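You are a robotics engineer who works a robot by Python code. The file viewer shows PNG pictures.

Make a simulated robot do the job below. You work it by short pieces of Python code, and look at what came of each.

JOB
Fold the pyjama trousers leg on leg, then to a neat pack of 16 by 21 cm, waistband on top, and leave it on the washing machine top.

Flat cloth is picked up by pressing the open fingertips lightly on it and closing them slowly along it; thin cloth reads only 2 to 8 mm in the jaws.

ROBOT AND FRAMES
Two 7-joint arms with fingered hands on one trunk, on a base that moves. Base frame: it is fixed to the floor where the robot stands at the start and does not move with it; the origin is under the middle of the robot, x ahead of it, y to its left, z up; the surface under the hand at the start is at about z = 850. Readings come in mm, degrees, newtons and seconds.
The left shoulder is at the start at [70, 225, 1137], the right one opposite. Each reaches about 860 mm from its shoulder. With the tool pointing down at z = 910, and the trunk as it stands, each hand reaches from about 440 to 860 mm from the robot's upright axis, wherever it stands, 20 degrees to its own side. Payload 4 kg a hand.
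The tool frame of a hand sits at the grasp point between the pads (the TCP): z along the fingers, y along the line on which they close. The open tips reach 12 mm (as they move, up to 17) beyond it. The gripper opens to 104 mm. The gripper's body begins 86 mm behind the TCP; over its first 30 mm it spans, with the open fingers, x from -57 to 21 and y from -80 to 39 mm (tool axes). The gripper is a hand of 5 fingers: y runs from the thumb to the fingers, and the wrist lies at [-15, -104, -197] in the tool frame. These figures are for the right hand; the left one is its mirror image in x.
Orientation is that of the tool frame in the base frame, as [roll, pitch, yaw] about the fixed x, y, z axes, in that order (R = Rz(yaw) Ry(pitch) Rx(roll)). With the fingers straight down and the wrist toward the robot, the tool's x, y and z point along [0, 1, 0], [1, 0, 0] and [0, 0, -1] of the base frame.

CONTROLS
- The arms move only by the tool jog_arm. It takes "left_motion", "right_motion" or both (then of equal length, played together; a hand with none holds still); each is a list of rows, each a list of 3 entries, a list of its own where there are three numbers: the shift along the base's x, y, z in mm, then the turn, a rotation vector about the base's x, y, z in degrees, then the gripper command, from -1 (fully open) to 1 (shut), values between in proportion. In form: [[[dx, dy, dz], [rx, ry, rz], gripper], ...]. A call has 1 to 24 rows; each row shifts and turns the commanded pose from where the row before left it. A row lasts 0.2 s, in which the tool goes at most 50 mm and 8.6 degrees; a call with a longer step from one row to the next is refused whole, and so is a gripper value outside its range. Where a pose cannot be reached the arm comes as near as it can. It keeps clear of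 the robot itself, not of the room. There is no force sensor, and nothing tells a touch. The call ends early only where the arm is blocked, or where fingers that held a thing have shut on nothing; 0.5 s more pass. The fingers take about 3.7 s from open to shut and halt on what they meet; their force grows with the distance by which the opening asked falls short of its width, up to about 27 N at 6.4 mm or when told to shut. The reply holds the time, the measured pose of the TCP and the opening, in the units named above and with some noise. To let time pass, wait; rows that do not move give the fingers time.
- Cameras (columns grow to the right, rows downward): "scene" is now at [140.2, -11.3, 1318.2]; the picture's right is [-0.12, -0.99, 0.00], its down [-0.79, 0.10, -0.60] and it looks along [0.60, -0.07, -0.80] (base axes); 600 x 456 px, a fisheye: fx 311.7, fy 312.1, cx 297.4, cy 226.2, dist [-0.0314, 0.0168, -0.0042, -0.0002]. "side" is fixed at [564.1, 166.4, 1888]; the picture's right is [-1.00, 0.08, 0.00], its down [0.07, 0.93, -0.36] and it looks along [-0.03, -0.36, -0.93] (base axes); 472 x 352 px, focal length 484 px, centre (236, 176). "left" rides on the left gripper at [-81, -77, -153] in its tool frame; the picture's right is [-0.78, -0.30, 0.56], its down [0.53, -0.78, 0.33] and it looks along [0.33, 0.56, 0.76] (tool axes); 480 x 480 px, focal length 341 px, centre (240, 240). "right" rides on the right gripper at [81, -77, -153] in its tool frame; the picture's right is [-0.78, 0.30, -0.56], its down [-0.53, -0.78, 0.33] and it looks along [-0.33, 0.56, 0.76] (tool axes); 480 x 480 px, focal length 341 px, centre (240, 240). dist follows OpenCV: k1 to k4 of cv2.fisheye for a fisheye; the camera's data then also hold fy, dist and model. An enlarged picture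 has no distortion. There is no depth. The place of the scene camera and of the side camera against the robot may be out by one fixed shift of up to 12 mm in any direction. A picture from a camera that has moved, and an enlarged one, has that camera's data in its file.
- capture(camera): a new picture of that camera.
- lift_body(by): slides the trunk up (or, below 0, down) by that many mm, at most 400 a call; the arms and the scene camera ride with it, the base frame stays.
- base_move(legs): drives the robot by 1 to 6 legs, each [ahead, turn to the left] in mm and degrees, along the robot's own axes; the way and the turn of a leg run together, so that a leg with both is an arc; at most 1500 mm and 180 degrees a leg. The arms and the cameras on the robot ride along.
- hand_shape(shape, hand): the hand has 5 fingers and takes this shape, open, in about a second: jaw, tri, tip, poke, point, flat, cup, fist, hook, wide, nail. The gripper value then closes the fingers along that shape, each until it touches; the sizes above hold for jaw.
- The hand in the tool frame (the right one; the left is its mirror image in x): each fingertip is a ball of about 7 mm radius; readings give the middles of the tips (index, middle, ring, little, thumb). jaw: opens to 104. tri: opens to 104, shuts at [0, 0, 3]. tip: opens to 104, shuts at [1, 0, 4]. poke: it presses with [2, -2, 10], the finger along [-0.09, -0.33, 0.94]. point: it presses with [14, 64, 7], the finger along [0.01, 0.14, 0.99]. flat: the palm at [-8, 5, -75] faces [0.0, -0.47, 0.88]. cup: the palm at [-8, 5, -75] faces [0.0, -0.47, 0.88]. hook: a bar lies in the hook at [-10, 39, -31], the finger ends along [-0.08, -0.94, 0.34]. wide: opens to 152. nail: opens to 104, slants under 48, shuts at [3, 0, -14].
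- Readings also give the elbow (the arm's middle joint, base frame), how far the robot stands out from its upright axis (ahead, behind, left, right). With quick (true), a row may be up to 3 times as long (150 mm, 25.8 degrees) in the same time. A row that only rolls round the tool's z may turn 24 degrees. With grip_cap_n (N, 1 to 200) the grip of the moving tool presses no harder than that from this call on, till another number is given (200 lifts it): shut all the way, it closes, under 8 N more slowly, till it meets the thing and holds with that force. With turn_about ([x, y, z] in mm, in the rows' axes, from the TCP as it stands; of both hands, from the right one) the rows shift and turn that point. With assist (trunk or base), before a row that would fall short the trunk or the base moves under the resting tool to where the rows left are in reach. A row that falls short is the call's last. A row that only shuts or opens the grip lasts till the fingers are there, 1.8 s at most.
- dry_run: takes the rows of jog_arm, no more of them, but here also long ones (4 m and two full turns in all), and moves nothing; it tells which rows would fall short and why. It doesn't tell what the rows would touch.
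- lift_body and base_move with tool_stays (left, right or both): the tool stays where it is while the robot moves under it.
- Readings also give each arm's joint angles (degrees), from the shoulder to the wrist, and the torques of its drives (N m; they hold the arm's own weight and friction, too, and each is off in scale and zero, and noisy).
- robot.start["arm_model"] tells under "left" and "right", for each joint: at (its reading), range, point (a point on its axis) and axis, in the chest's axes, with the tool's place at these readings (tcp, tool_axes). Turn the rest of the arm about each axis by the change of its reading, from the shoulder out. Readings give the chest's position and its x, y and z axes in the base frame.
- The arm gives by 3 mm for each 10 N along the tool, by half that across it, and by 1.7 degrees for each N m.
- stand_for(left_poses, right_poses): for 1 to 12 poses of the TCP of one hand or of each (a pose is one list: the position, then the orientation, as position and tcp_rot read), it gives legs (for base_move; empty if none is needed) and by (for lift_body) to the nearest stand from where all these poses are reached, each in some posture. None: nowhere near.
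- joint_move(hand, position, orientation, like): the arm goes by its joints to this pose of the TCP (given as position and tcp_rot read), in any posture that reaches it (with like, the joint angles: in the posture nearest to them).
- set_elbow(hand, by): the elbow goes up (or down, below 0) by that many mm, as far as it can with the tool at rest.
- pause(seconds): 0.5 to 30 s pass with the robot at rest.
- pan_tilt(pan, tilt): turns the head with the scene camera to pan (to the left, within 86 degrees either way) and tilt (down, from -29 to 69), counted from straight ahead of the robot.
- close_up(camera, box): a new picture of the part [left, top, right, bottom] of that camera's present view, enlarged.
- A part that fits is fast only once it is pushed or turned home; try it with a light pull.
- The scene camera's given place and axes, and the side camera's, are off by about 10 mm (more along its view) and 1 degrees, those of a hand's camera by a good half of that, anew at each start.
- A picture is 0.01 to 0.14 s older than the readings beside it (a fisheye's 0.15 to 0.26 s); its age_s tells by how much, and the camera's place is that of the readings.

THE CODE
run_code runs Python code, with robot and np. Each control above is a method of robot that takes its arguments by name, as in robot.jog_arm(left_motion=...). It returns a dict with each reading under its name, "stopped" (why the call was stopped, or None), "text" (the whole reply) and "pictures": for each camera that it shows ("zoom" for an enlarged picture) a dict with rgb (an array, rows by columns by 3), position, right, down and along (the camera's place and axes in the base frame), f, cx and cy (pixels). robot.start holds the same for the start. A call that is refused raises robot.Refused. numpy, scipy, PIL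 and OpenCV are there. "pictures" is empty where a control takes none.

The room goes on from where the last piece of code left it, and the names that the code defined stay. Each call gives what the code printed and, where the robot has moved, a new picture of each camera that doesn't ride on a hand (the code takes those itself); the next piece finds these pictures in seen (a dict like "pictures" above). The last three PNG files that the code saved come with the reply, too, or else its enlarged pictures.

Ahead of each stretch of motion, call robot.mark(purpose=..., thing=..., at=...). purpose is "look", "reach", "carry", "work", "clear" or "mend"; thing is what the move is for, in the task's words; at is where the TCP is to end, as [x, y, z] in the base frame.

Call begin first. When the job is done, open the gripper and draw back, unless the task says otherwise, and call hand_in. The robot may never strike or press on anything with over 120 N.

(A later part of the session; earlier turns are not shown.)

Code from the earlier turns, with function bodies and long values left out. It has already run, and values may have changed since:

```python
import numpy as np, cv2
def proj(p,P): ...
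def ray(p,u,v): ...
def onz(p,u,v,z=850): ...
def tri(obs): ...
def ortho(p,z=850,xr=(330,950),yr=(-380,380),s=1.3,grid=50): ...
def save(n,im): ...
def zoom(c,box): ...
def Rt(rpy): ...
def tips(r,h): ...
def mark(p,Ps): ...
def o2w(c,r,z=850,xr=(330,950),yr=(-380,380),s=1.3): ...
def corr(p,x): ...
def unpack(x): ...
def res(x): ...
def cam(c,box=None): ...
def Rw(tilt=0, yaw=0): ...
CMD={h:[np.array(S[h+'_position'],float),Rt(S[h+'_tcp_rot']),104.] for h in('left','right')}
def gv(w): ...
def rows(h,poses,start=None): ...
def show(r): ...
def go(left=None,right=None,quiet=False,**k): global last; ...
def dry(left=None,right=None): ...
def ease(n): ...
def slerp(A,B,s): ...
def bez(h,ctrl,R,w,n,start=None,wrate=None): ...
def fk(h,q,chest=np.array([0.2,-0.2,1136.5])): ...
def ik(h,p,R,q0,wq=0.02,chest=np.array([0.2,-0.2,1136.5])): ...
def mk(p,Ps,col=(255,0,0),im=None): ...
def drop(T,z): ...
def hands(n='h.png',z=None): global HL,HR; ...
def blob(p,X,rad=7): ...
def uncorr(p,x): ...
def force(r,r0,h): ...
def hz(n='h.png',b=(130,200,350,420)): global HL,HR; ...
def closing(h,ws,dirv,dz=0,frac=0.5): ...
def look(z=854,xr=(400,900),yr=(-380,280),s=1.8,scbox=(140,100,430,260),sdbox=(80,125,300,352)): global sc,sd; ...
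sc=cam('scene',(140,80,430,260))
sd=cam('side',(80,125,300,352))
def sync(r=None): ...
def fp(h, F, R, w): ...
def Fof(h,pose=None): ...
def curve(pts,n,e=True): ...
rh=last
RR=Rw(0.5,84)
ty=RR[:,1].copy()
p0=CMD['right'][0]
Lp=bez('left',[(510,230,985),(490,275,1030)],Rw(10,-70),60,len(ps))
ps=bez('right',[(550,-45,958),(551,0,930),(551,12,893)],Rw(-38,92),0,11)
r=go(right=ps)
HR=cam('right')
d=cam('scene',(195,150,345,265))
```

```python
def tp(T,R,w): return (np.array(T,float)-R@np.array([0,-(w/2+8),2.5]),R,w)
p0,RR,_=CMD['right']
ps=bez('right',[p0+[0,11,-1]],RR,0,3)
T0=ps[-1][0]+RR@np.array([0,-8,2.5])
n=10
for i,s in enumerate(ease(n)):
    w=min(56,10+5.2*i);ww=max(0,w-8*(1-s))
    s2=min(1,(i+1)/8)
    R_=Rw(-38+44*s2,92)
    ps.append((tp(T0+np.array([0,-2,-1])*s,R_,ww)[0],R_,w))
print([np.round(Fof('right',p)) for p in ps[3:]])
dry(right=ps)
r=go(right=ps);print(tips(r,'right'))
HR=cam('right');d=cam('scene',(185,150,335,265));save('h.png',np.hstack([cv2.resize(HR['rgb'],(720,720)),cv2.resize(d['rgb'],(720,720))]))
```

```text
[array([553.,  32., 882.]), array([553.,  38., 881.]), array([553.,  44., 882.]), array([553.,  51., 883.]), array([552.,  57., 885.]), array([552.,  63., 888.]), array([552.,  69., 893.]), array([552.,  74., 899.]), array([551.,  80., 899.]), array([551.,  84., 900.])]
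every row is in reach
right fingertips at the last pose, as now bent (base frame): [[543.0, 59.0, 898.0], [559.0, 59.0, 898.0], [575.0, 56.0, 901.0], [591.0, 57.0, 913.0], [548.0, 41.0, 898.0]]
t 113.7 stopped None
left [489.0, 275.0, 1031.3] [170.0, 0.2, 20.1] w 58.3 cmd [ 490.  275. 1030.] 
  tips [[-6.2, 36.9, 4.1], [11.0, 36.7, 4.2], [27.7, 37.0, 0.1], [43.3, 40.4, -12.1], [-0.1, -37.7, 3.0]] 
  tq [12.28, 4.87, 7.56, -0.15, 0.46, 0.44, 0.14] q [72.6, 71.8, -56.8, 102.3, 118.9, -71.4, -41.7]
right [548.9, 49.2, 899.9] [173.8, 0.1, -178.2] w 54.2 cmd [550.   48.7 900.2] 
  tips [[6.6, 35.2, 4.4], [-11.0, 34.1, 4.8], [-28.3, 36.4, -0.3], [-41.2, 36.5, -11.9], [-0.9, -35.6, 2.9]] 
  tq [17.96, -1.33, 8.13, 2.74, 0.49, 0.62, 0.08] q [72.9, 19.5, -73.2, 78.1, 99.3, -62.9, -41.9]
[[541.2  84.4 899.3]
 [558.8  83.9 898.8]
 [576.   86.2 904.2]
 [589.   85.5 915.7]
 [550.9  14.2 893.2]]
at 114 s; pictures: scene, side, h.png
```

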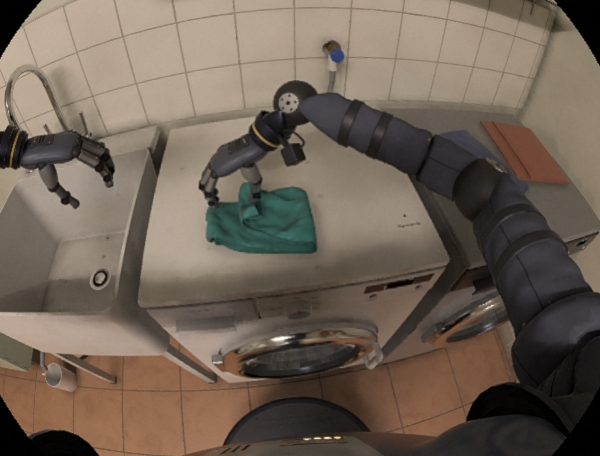

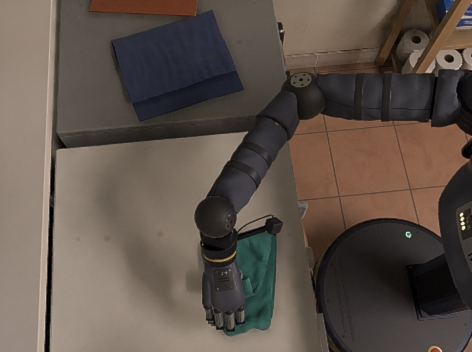

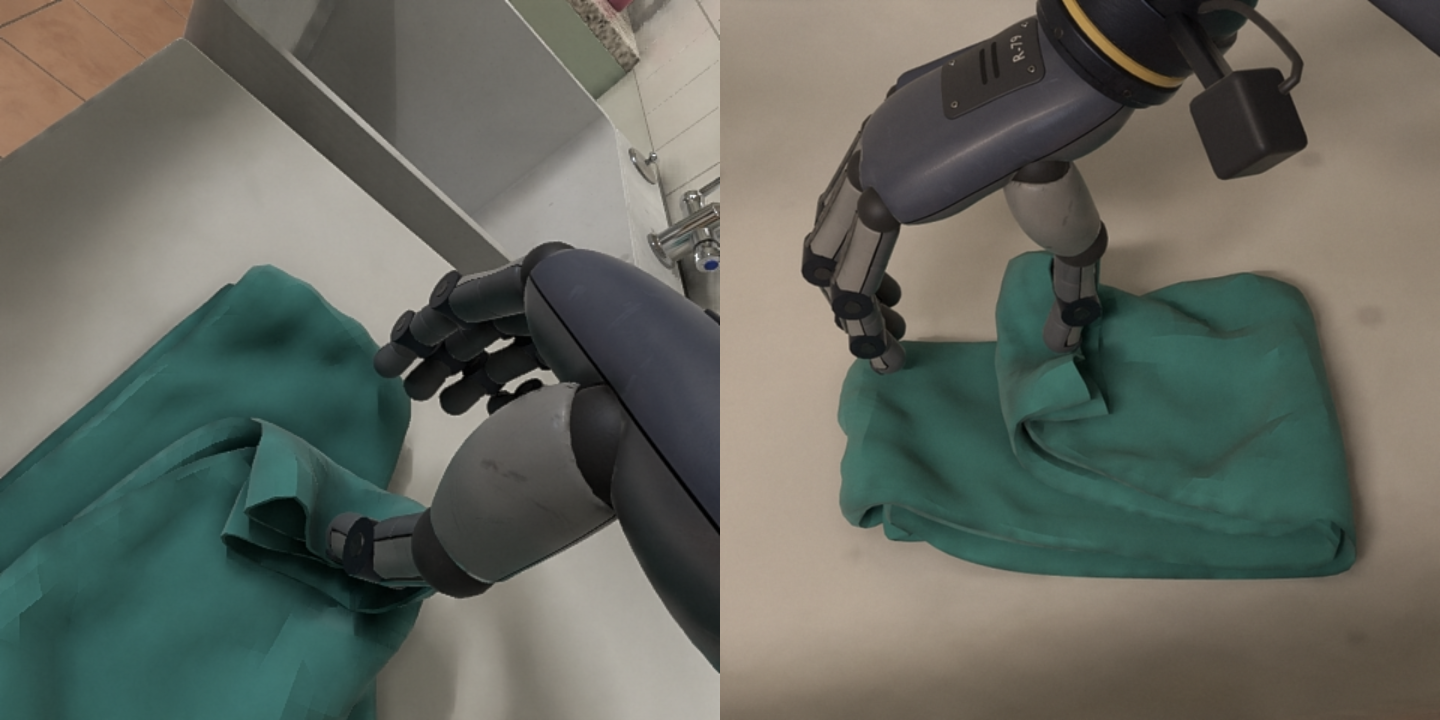

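```python
robot.mark(purpose='work',thing='pyjama trousers: stroke the waistband flat',at=[550,125,903])
p0,RR,w=CMD['right'];T0=p0+RR@np.array([0,-(w/2+8),2.5])
Ts=curve([T0,T0+[0,20,-2],T0+[0,45,-3]],8)
ps=[tp(T,Rw(6+7*s,92),w) for T,s in zip(Ts,ease(8))]
r=go(right=ps);print(tips(r,'right'))
HR=cam('right');d=cam('scene',(185,150,335,265));save('h.png',np.hstack([cv2.resize(HR['rgb'],(720,720)),cv2.resize(d['rgb'],(720,720))]))
```

```text
t 115.8 stopped None
left [489.0, 274.9, 1031.3] [170.0, 0.2, 20.1] w 58.3 cmd [ 490.  275. 1030.] 
  tips [[-6.2, 36.9, 4.1], [11.0, 36.7, 4.2], [27.7, 37.0, 0.1], [43.3, 40.4, -12.1], [-0.1, -37.7, 3.0]] 
  tq [12.0, 5.54, 7.78, 0.35, 0.48, 0.44, 0.14] q [72.5, 71.8, -56.9, 102.3, 118.9, -71.3, -41.7]
right [549.1, 92.5, 901.6] [167.0, 0.1, -178.1] w 54.2 cmd [550.1  92.7 901.5] 
  tips [[6.6, 35.2, 4.4], [-11.0, 34.1, 4.8], [-28.3, 36.4, -0.3], [-41.2, 36.5, -11.9], [-0.9, -35.6, 2.9]] 
  tq [18.4, -2.05, 8.38, 3.14, 0.68, 0.54, 0.05] q [70.6, 15.6, -71.8, 75.0, 101.4, -57.8, -44.7]
[[541.3 127.5 905.2]
 [559.  127.2 904.6]
 [576.2 128.8 910.1]
 [589.2 126.7 921.5]
 [551.1  58.5 890.8]]
at 116 s; pictures: scene, side, h.png
```

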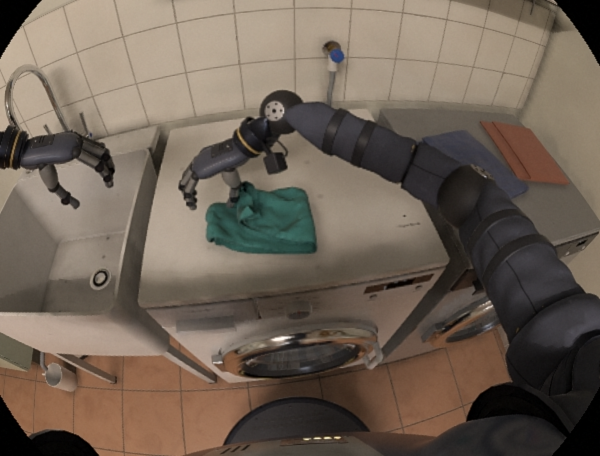

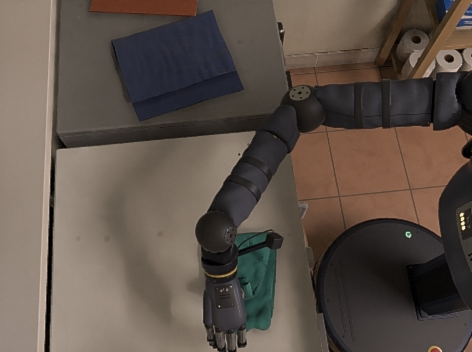

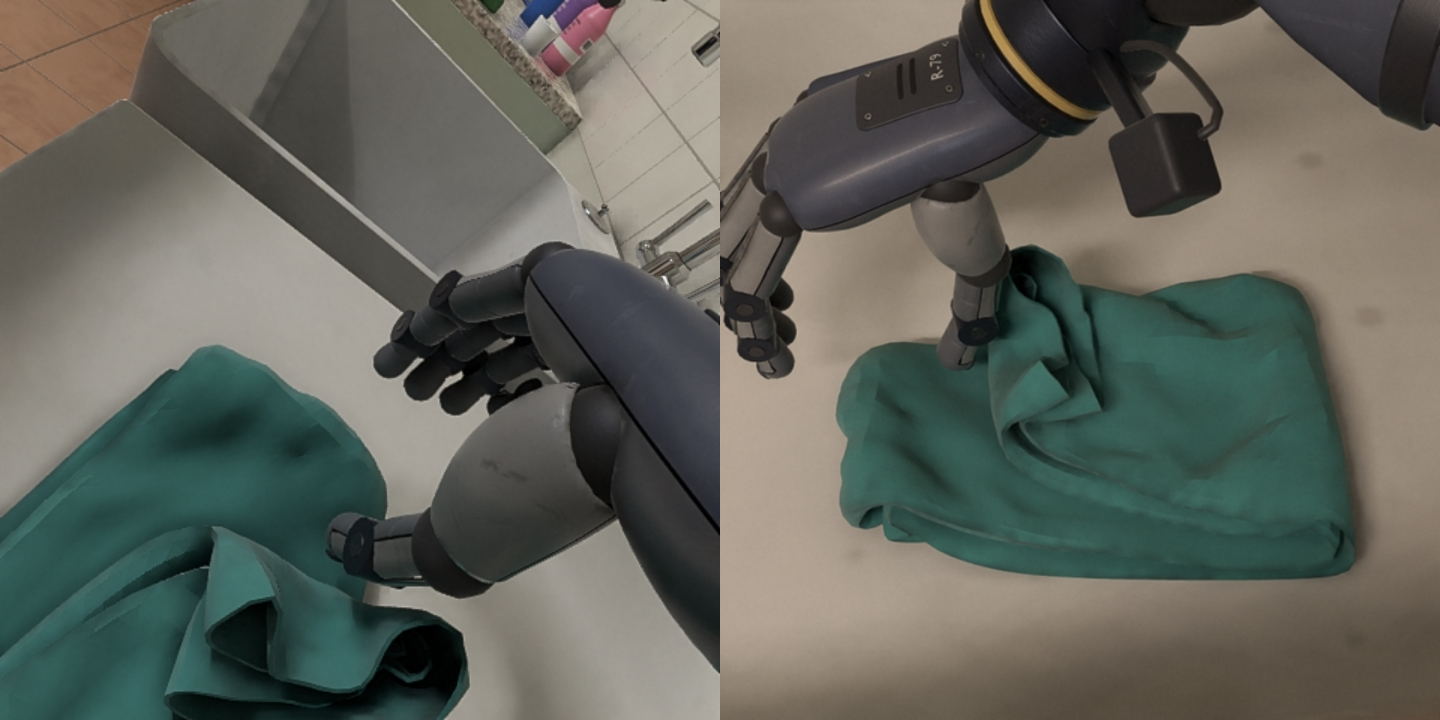

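```python
d2=cam('scene',(225,175,280,230));zr=cam('right',(95,335,330,480))
save('h.png',np.hstack([cv2.resize(zr['rgb'],(840,840)),cv2.resize(d2['rgb'],(840,840))]))
print('lower near corner',tri([(HR,167/1.5,700/1.5),(d,(1101-720)/1.2,409/1.2)]))
print('upper near corner',tri([(HR,208/1.5,640/1.5),(d,(1068-720)/1.2,398/1.2)]))
print('upper peak',tri([(HR,272/1.5,597/1.5),(d,(1040-720)/1.2,361/1.2)]))
print('far',tri([(HR,465/1.5,650/1.5),(d,(1060-720)/1.2,260/1.2)]))
```

```text
lower near corner (array([513.7,   1.8, 887.8]), [np.float64(1.723382885670719), np.float64(1.723382885670721)])
upper near corner (array([514.6,  14. , 896.2]), [np.float64(1.652872643613887), np.float64(1.6528726436138939)])
upper peak (array([518. ,  21.9, 916.1]), [np.float64(1.2181112151171833), np.float64(1.2181112151172153)])
far (array([524.5,   7.4, 966. ]), [np.float64(3.403513266392856), np.float64(3.403513266392973)])
at 116 s; pictures: h.png
```

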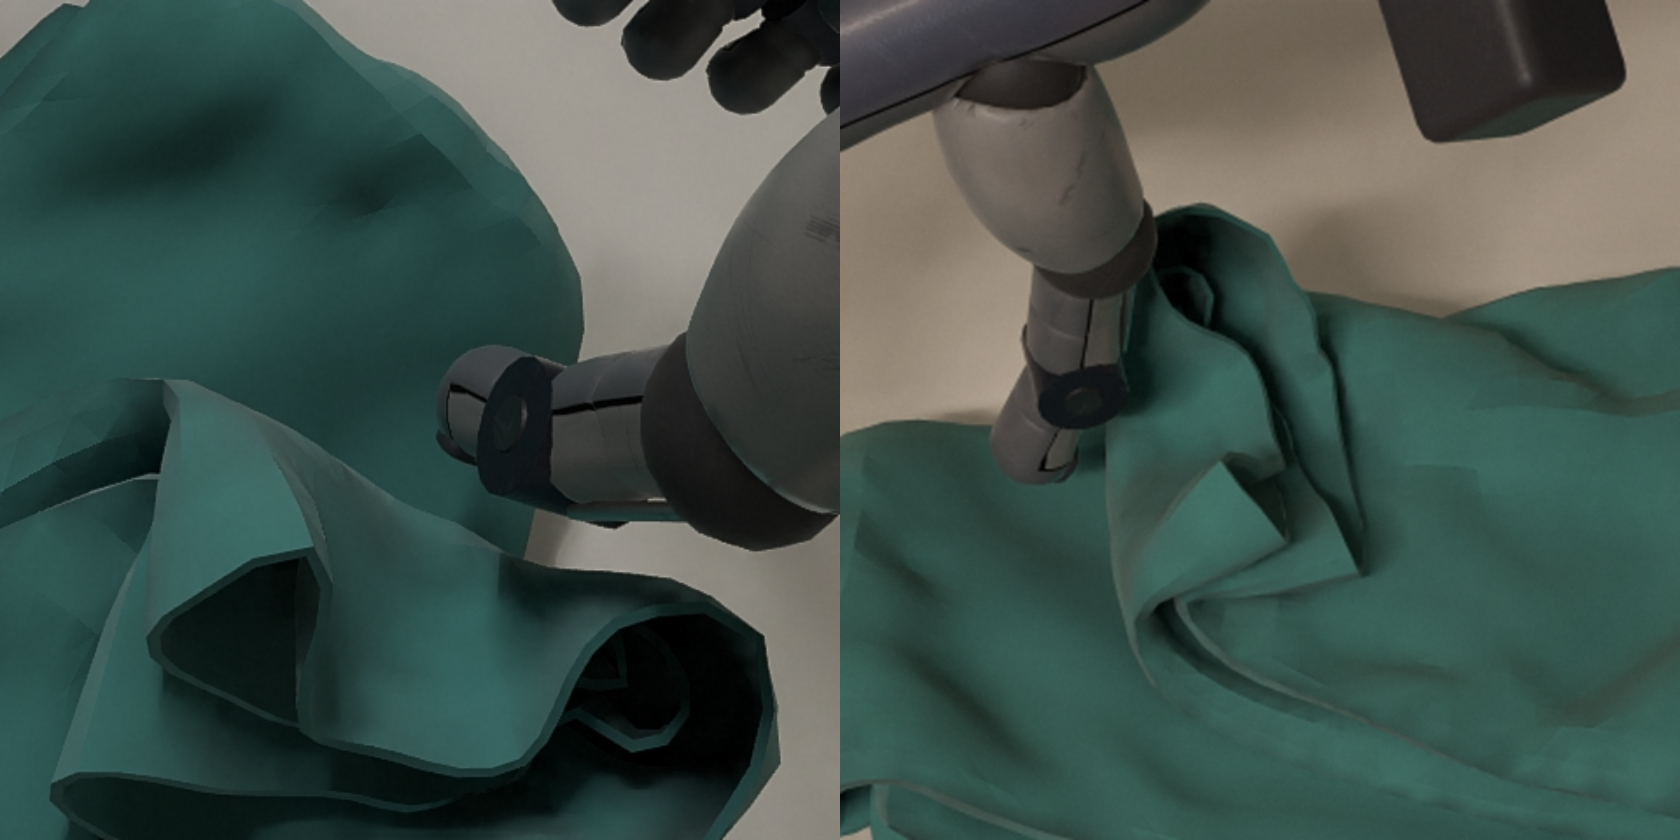

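```python
robot.mark(purpose='mend',thing='pyjama trousers: turn the waistband edge over',at=[550,125,905])
p0,RR,w=CMD['right'];T0=p0+RR@np.array([0,-(w/2+8),2.5])
Ts=curve([T0,T0+[0,0,42],(550,-24,935),(550,-20,886)],10)
ps=[tp(T,Rw(13+9*s,92),w) for T,s in zip(Ts,ease(10))]
dry(right=ps)
r=go(right=ps);rh=r;print(tips(r,'right'))
HR=cam('right',(120,200,380,460));d=cam('scene',(215,160,305,250));save('h.png',np.hstack([cv2.resize(HR['rgb'],(720,720)),cv2.resize(d['rgb'],(720,720))]))
```

```text
every row is in reach
right fingertips at the last pose, as now bent (base frame): [[540.0, 46.0, 911.0], [557.0, 47.0, 911.0], [574.0, 47.0, 915.0], [588.0, 44.0, 927.0], [549.0, -20.0, 885.0]]
t 118.5 stopped None
left [489.0, 275.1, 1031.4] [170.0, 0.2, 20.1] w 58.3 cmd [ 490.  275. 1030.] 
  tips [[-6.2, 36.9, 4.1], [11.0, 36.7, 4.2], [27.7, 37.0, 0.1], [43.3, 40.4, -12.1], [-0.1, -37.7, 3.0]] 
  tq [12.41, 4.49, 7.67, 0.4, 0.47, 0.47, 0.15] q [72.6, 71.8, -56.8, 102.2, 118.9, -71.4, -41.7]
right [547.0, 12.6, 901.6] [157.8, 0.1, -178.1] w 54.2 cmd [548.9  12.4 901.8] 
  tips [[6.6, 35.2, 4.4], [-11.0, 34.1, 4.8], [-28.3, 36.4, -0.3], [-41.2, 36.5, -11.9], [-0.9, -35.6, 2.9]] 
  tq [17.04, 0.43, 8.51, 4.1, 0.9, 0.6, 0.04] q [62.4, 28.4, -63.4, 81.6, 110.6, -58.7, -56.8]
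[[539.3  46.6 910.8]
 [556.9  46.3 910.1]
 [574.1  47.1 915.7]
 [587.2  43.2 926.5]
 [549.  -19.2 885.5]]
at 118 s; pictures: scene, side, h.png
```

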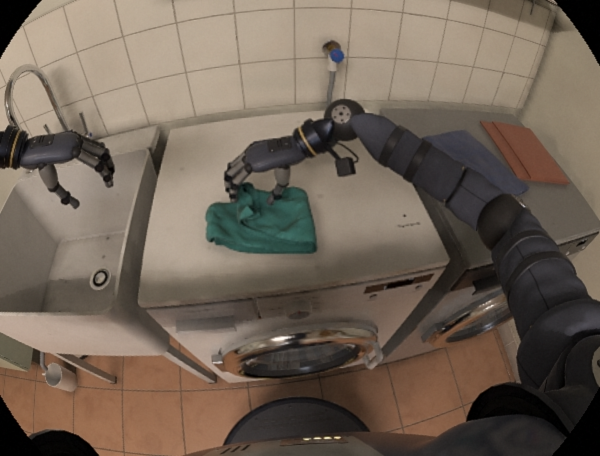

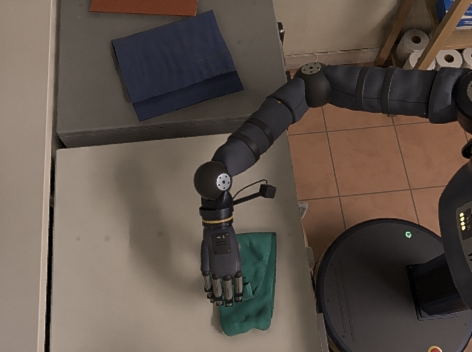

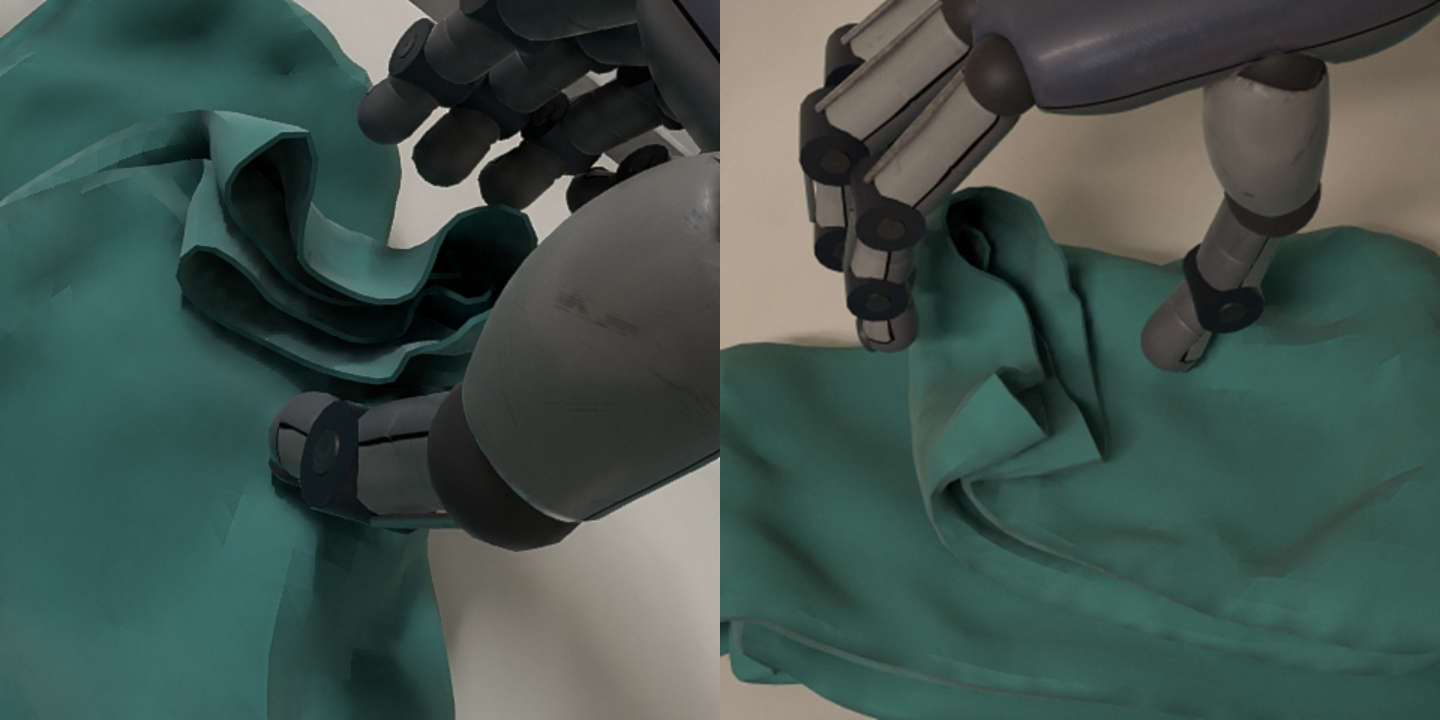

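```python
X,e=tri([(HR,180/1.5,278/1.5),(zr,53/1.75,790/1.75),(d,(1107-720)/1.2,459/1.2)]);print(X,e)
for u_,v_ in((393,382),(300,362),(240,335)):
    dd=ray(HR,u_/1.5,v_/1.5)
    print([ (yy,np.round(HR['position']+dd*(yy-HR['position'][1])/dd[1])) for yy in(2,6)])
for u_,v_ in((1088,320),(1095,390),(1100,425)): print([np.round(onz(d,(u_-720)/1.2,v_/1.2,z)) for z in(872,880)])
```

```text
[515.1   1.4 884.6] [np.float64(0.7607537332664416), np.float64(2.6714959123260886), np.float64(2.3979688864108706)]
[(2, array([563.,   2., 889.])), (6, array([567.,   6., 886.]))]
[(2, array([547.,   2., 881.])), (6, array([549.,   6., 877.]))]
[(2, array([533.,   2., 879.])), (6, array([536.,   6., 875.]))]
[array([573.,   1., 872.]), array([565.,   1., 880.])]
[array([548.,   1., 872.]), array([541.,   1., 880.])]
[array([536.,   0., 872.]), array([530.,   0., 880.])]
at 118 s; pictures: none, as the robot has not moved
```

```python
p0,RR,w=CMD['right'];T0=p0+RR@np.array([0,-(w/2+8),2.5])
Ts=curve([T0,(561,-14,880.5),(561,0,880.5),(558,20,881.5),(556,42,884)],11)
ps=[tp(T,RR,w) for T in Ts]
r=go(right=ps);print(tips(r,'right'))
HR=cam('right',(100,180,380,460));d=cam('scene',(195,160,330,262));save('h.png',np.hstack([cv2.resize(HR['rgb'],(720,720)),cv2.resize(d['rgb'],(720,720))]))
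```

```text
t 120.9 stopped None
left [489.0, 275.1, 1031.3] [170.0, 0.2, 20.1] w 58.3 cmd [ 490.  275. 1030.] 
  tips [[-6.2, 36.9, 4.1], [11.0, 36.7, 4.2], [27.7, 37.0, 0.1], [43.3, 40.4, -12.1], [-0.1, -37.7, 3.0]] 
  tq [12.32, 5.0, 7.61, 0.08, 0.46, 0.42, 0.1] q [72.6, 71.8, -56.8, 102.3, 118.9, -71.4, -41.7]
right [553.3, 74.7, 899.4] [157.8, 0.1, -178.1] w 54.6 cmd [554.9  74.4 899.8] 
  tips [[6.6, 35.2, 4.4], [-11.0, 34.1, 4.8], [-28.3, 36.4, -0.3], [-41.2, 36.5, -11.9], [-0.9, -35.6, 2.9]] 
  tq [17.25, -1.19, 7.93, 3.94, 0.7, 0.65, 0.09] q [63.9, 19.5, -65.1, 76.1, 106.6, -56.3, -53.9]
[[545.6 108.7 908.6]
 [563.2 108.4 907.9]
 [580.4 109.2 913.5]
 [593.5 105.3 924.3]
 [555.3  42.9 883.3]]
at 121 s; pictures: scene, side, h.png
```

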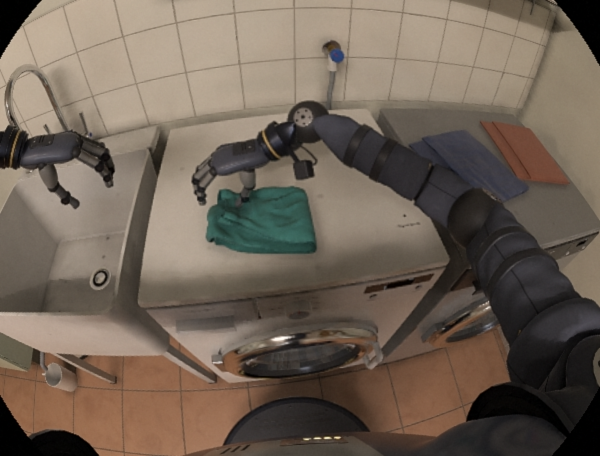

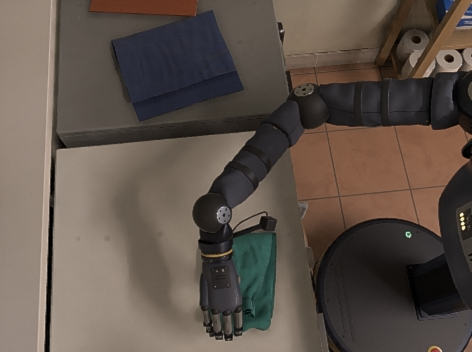

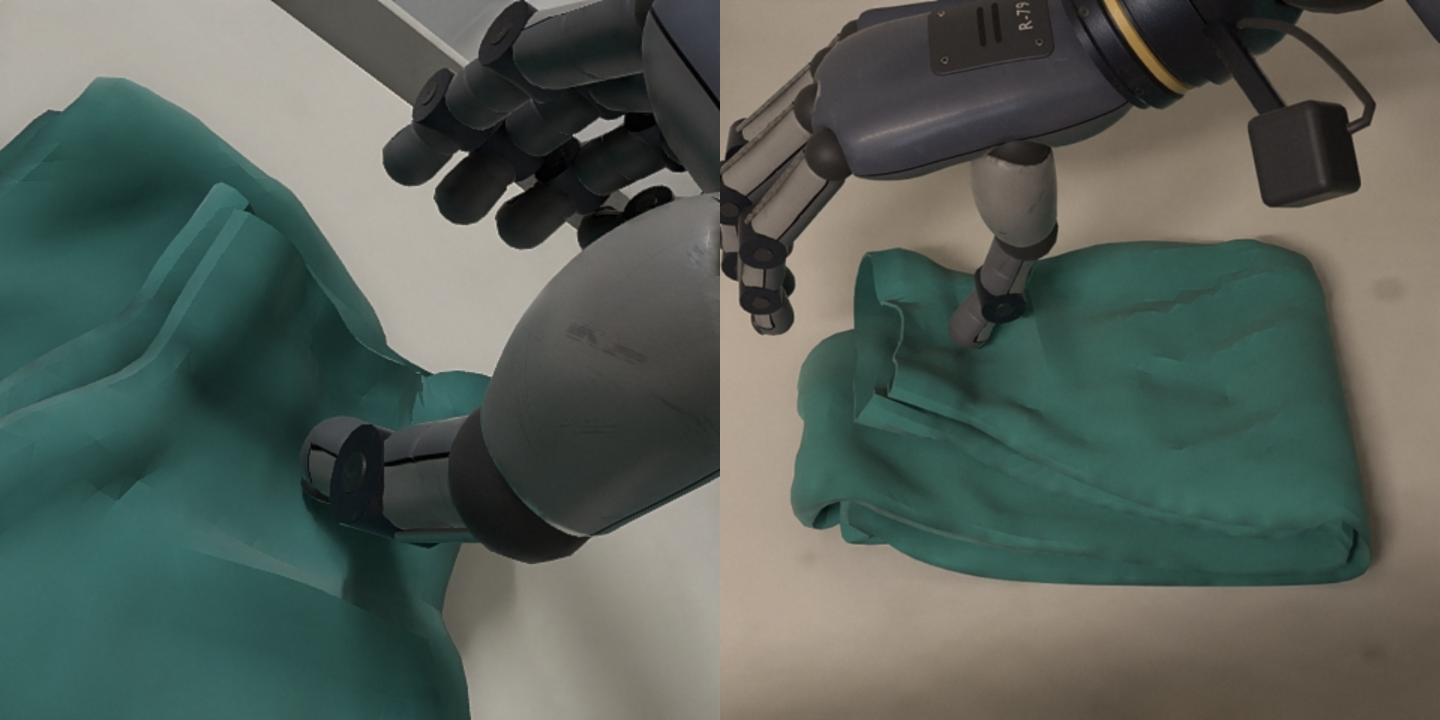

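```python
robot.mark(purpose='clear',thing='pyjama trousers',at=[510,-260,1050])
p0,RR,w=CMD['right']
ps=bez('right',[p0+[0,-5,90],(535,-100,1050),(510,-260,1050)],Rw(5,60),80,15)
dry(right=ps)
r=go(right=ps)
look(z=868,xr=(410,650),s=3.2,yr=(-170,160),scbox=(190,160,350,265),sdbox=(180,210,300,352))
HR=cam('right');HL=cam('left');save('h.png',cv2.resize(np.hstack([HL['rgb'],HR['rgb']]),None,fx=1.5,fy=1.5))
```

```text
every row is in reach
right fingertips at the last pose, as now bent (base frame): [[521.0, -226.0, 1049.0], [536.0, -235.0, 1049.0], [551.0, -243.0, 1053.0], [563.0, -250.0, 1065.0], [492.0, -291.0, 1044.0]]
t 124.3 stopped None
left [489.0, 275.0, 1031.3] [170.0, 0.2, 20.1] w 58.3 cmd [ 490.  275. 1030.] 
  tips [[-6.2, 36.9, 4.1], [11.0, 36.7, 4.2], [27.7, 37.0, 0.1], [43.3, 40.4, -12.1], [-0.1, -37.7, 3.0]] 
  tq [12.89, 4.96, 7.62, 0.31, 0.47, 0.46, 0.14] q [72.5, 71.8, -56.9, 102.3, 118.9, -71.3, -41.7]
right [509.0, -260.2, 1049.5] [174.8, -0.2, 150.0] w 78.7 cmd [ 510. -260. 1050.] 
  tips [[6.0, 46.5, 4.2], [-11.2, 47.1, 4.1], [-27.3, 46.7, 0.6], [-43.1, 46.8, -13.9], [-0.4, -47.4, 2.6]] 
  tq [11.77, 0.77, 8.4, 0.52, 0.42, 0.66, 0.03] q [79.1, 67.2, -59.3, 103.2, 108.1, -72.5, -24.4]
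at 124 s; pictures: scene, side, o1.png, o2.png, h.png
```

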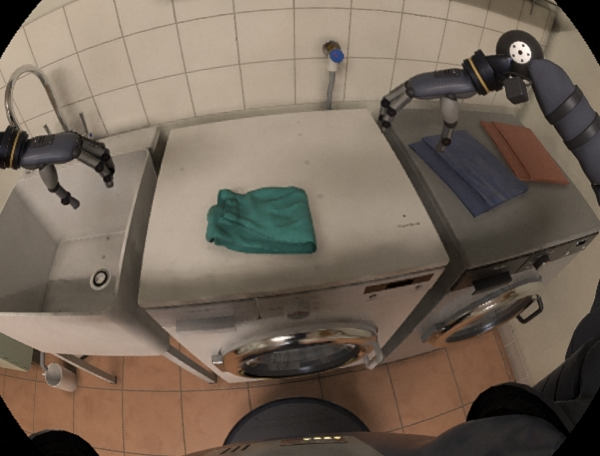

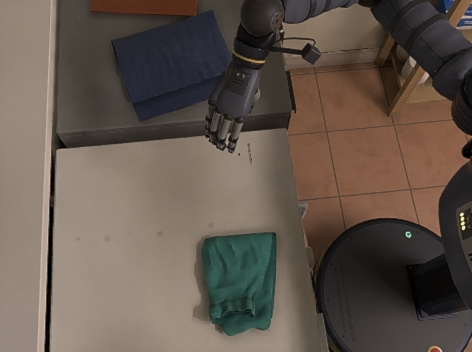

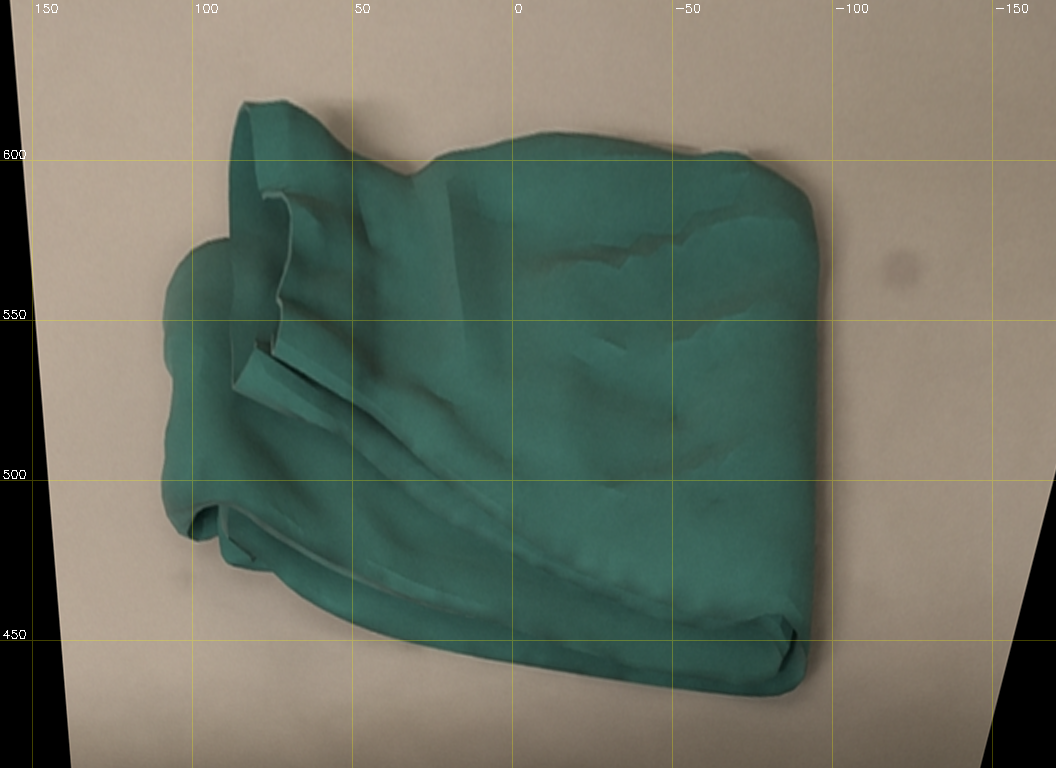

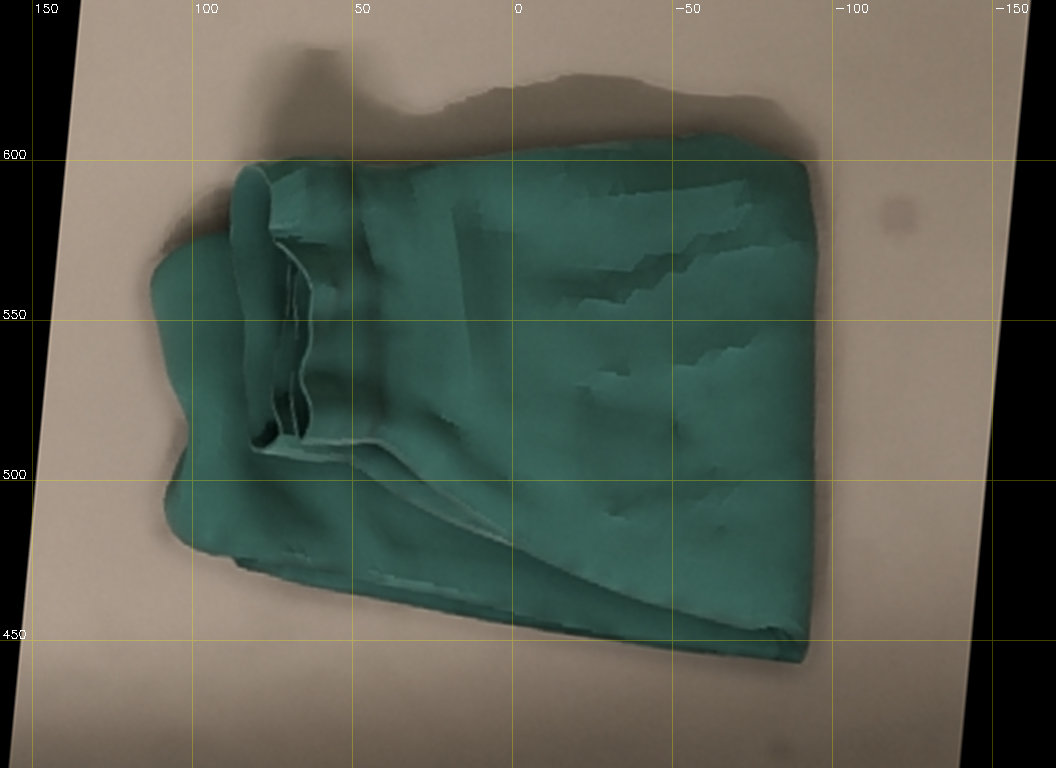

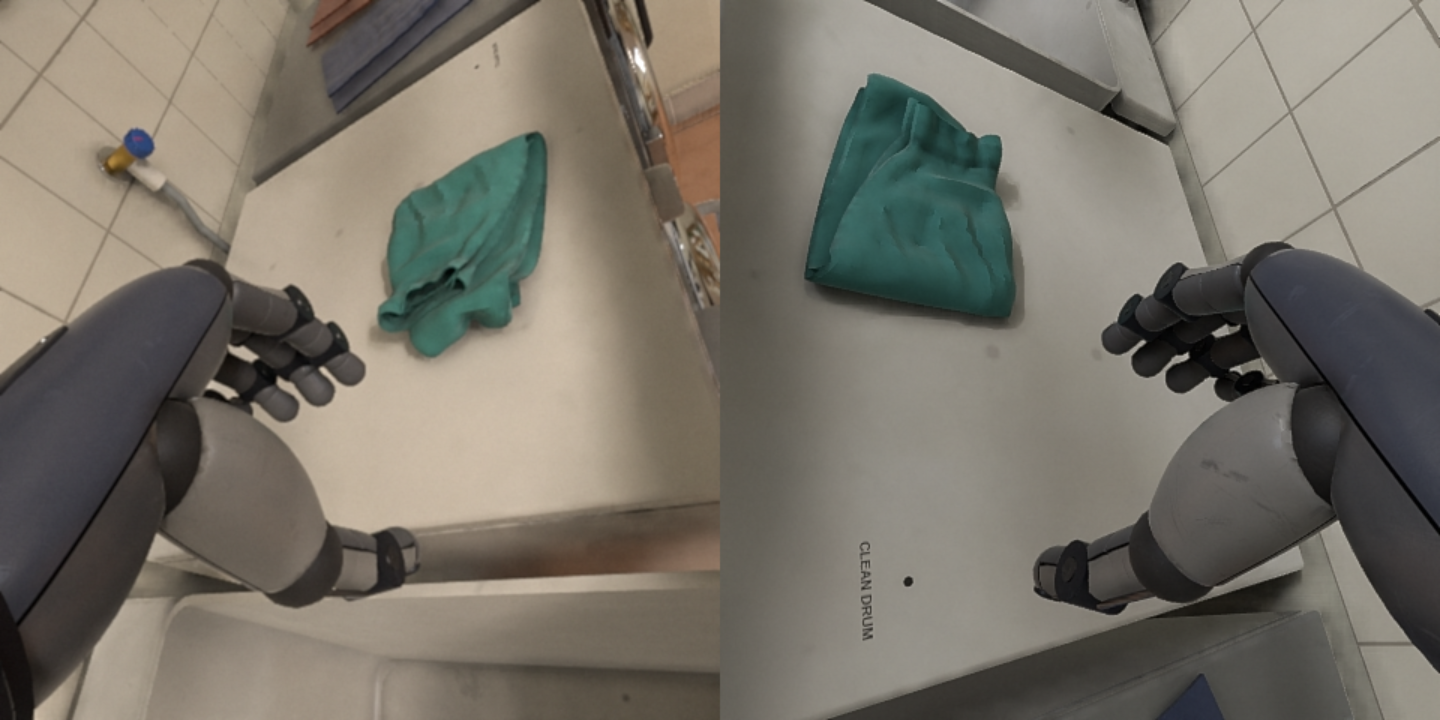

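```python
for z in(860,868,876):
    im=ortho(sd,z=z,xr=(410,650),yr=(-170,130),s=3,grid=0).astype(int)
    m=((im[...,1]-im[...,0])>12).astype(np.uint8);m=cv2.morphologyEx(m,cv2.MORPH_CLOSE,np.ones((7,7)))
    c=max(cv2.findContours(m,cv2.RETR_EXTERNAL,cv2.CHAIN_APPROX_NONE)[0],key=cv2.contourArea)
    (cx,cy),(a_,b_),an=cv2.minAreaRect(c);x_,y_,w_,h_=cv2.boundingRect(c)
    print(z,'minrect',round(a_/3),round(b_/3),round(an,1),'fill',round(cv2.contourArea(c)/a_/b_,2),'aabb',round(w_/3),round(h_/3))
zl=cam('left',(235,75,385,250));d=cam('scene',(200,175,325,260));zs=cam('side',(192,226,284,340))
save('h.png',np.hstack([cv2.resize(zl['rgb'],(800,800)),cv2.resize(d['rgb'],(800,800))]));save('a.png',cv2.resize(zs['rgb'],None,fx=2,fy=2))
Wp=lambda c,r:np.array([650-r/3.2,160-c/3.2,868])
print('band corner',tri([(sc,*proj(sc,Wp(273,345))),(sd,*proj(sd,Wp(301,437)))]))
print('band far',tri([(sc,*proj(sc,Wp(246,104))),(sd,*proj(sd,Wp(254,168)))]))
```

```text
860 minrect 209 165 0.5 fill 0.83 aabb 209 166
868 minrect 207 163 0.7 fill 0.83 aabb 208 164
876 minrect 205 162 0.5 fill 0.83 aabb 206 163
band corner (array([514.8,  68.7, 899.2]), [np.float64(0.20939075364161738), np.float64(0.20939075364161205)])
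band far (array([597.2,  80.6, 886.9]), [np.float64(1.6688605784789292), np.float64(1.6688605784789876)])
at 124 s; pictures: h.png, a.png
```

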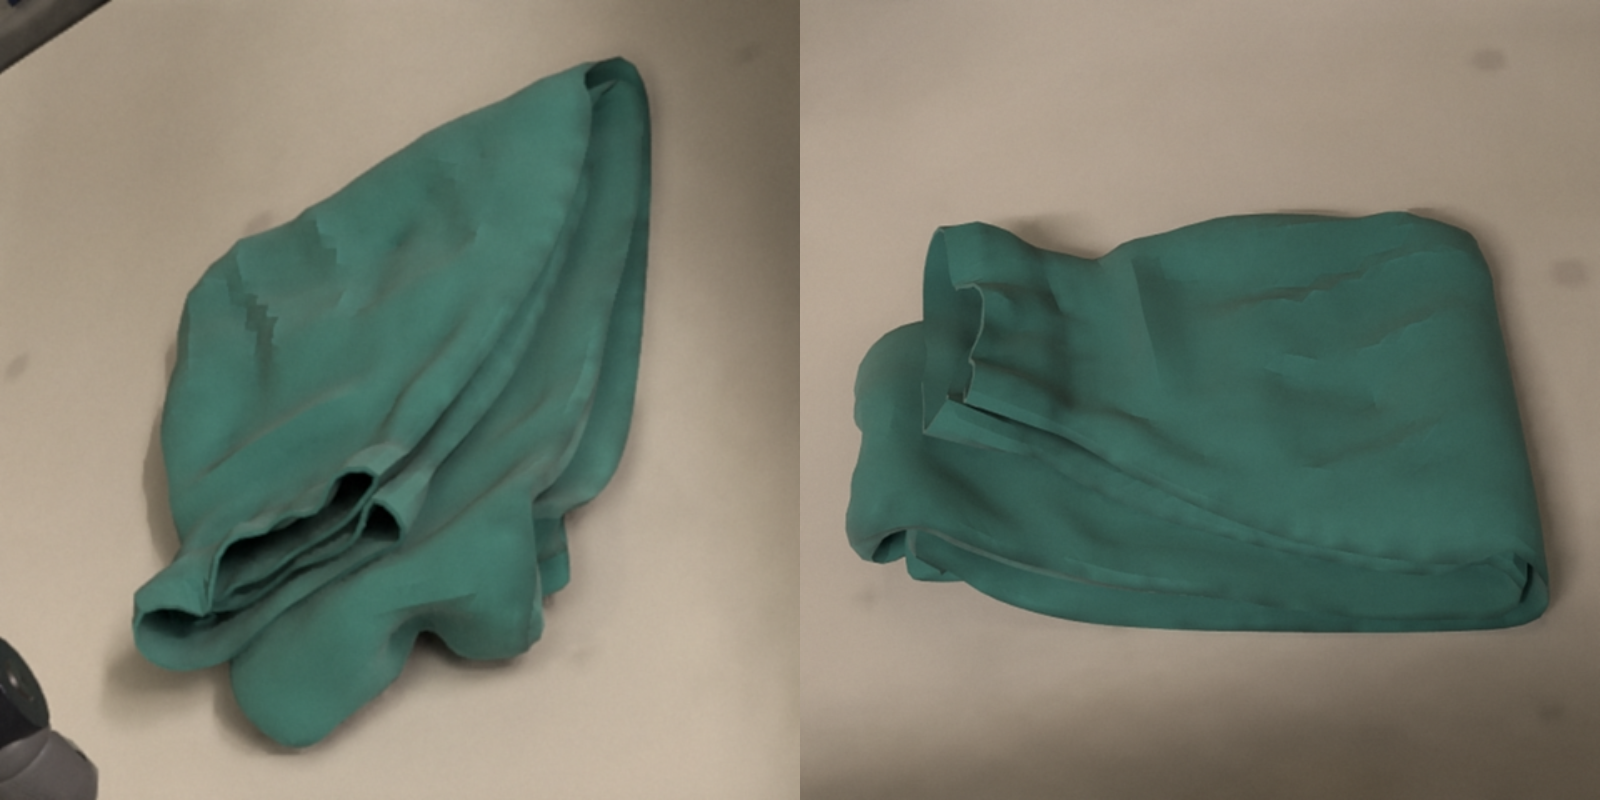

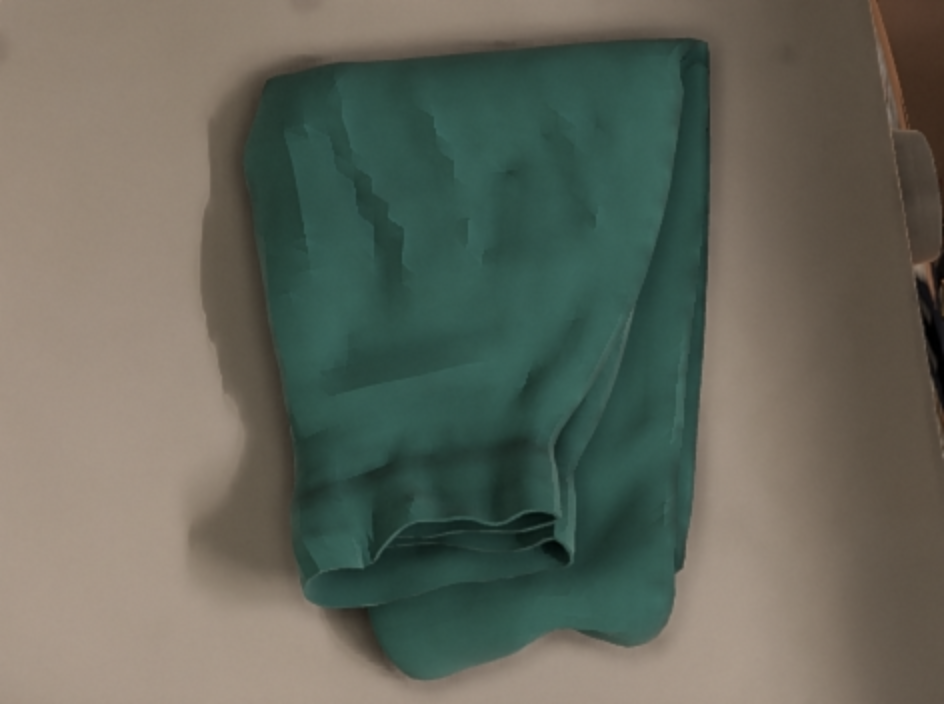

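```python
robot.mark(purpose='clear',thing='pyjama trousers',at=[480,-275,1080])
Lp=bez('left',[(465,280,1065)],Rw(5,-55),104,9);Rp=bez('right',[(480,-275,1080)],Rw(3,48),104,9)
r=go(left=Lp,right=Rp)
sd=cam('side',(180,210,300,352))
im=ortho(sd,z=868,xr=(410,650),yr=(-170,130),s=3,grid=0).astype(int)
m=cv2.morphologyEx(((im[...,1]-im[...,0])>12).astype(np.uint8),cv2.MORPH_CLOSE,np.ones((7,7)))
c=max(cv2.findContours(m,cv2.RETR_EXTERNAL,cv2.CHAIN_APPROX_NONE)[0],key=cv2.contourArea);print(np.array(cv2.minAreaRect(c)[1])/3)
```

```text
t 126.6 stopped None
left [464.0, 280.0, 1066.7] [174.9, 0.0, 34.8] w 96.7 cmd [ 465.  280. 1065.] 
  tips [[-5.8, 58.2, 2.6], [11.5, 58.8, 3.8], [27.9, 59.8, 0.4], [42.5, 57.3, -20.0], [0.6, -58.3, 1.0]] 
  tq [10.96, 4.13, 6.92, -0.76, 0.2, 0.57, 0.11] q [78.4, 76.3, -55.6, 112.1, 109.6, -72.4, -18.3]
right [478.7, -274.5, 1080.0] [176.8, 0.0, 138.1] w 97.0 cmd [ 480. -275. 1080.] 
  tips [[6.2, 57.3, 3.0], [-11.1, 58.5, 3.7], [-28.2, 58.4, -0.5], [-42.9, 57.4, -19.0], [0.9, -59.2, 2.0]] 
  tq [10.27, 0.5, 8.19, 0.16, 0.23, 0.82, 0.12] q [85.1, 73.0, -59.9, 111.4, 103.9, -74.2, -7.9]
[207.2 163.7]
at 127 s; pictures: scene, side, 272_zoom.png
```

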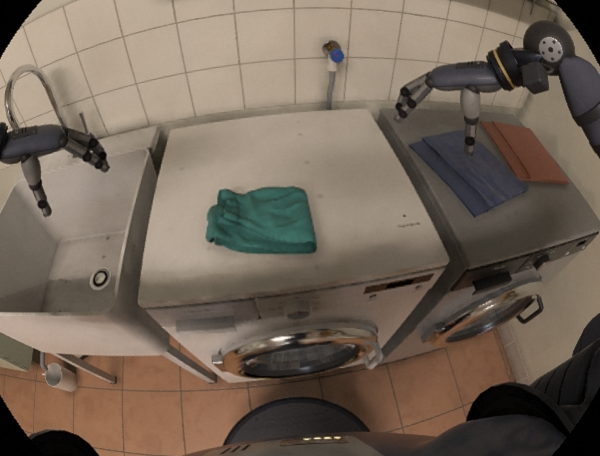

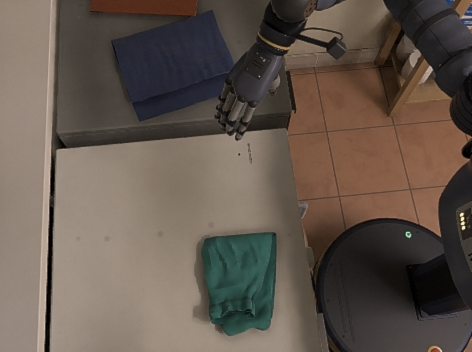

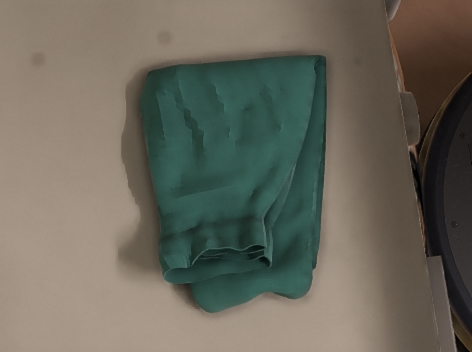

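Request:
hand_in()

```text
Handed in.
```

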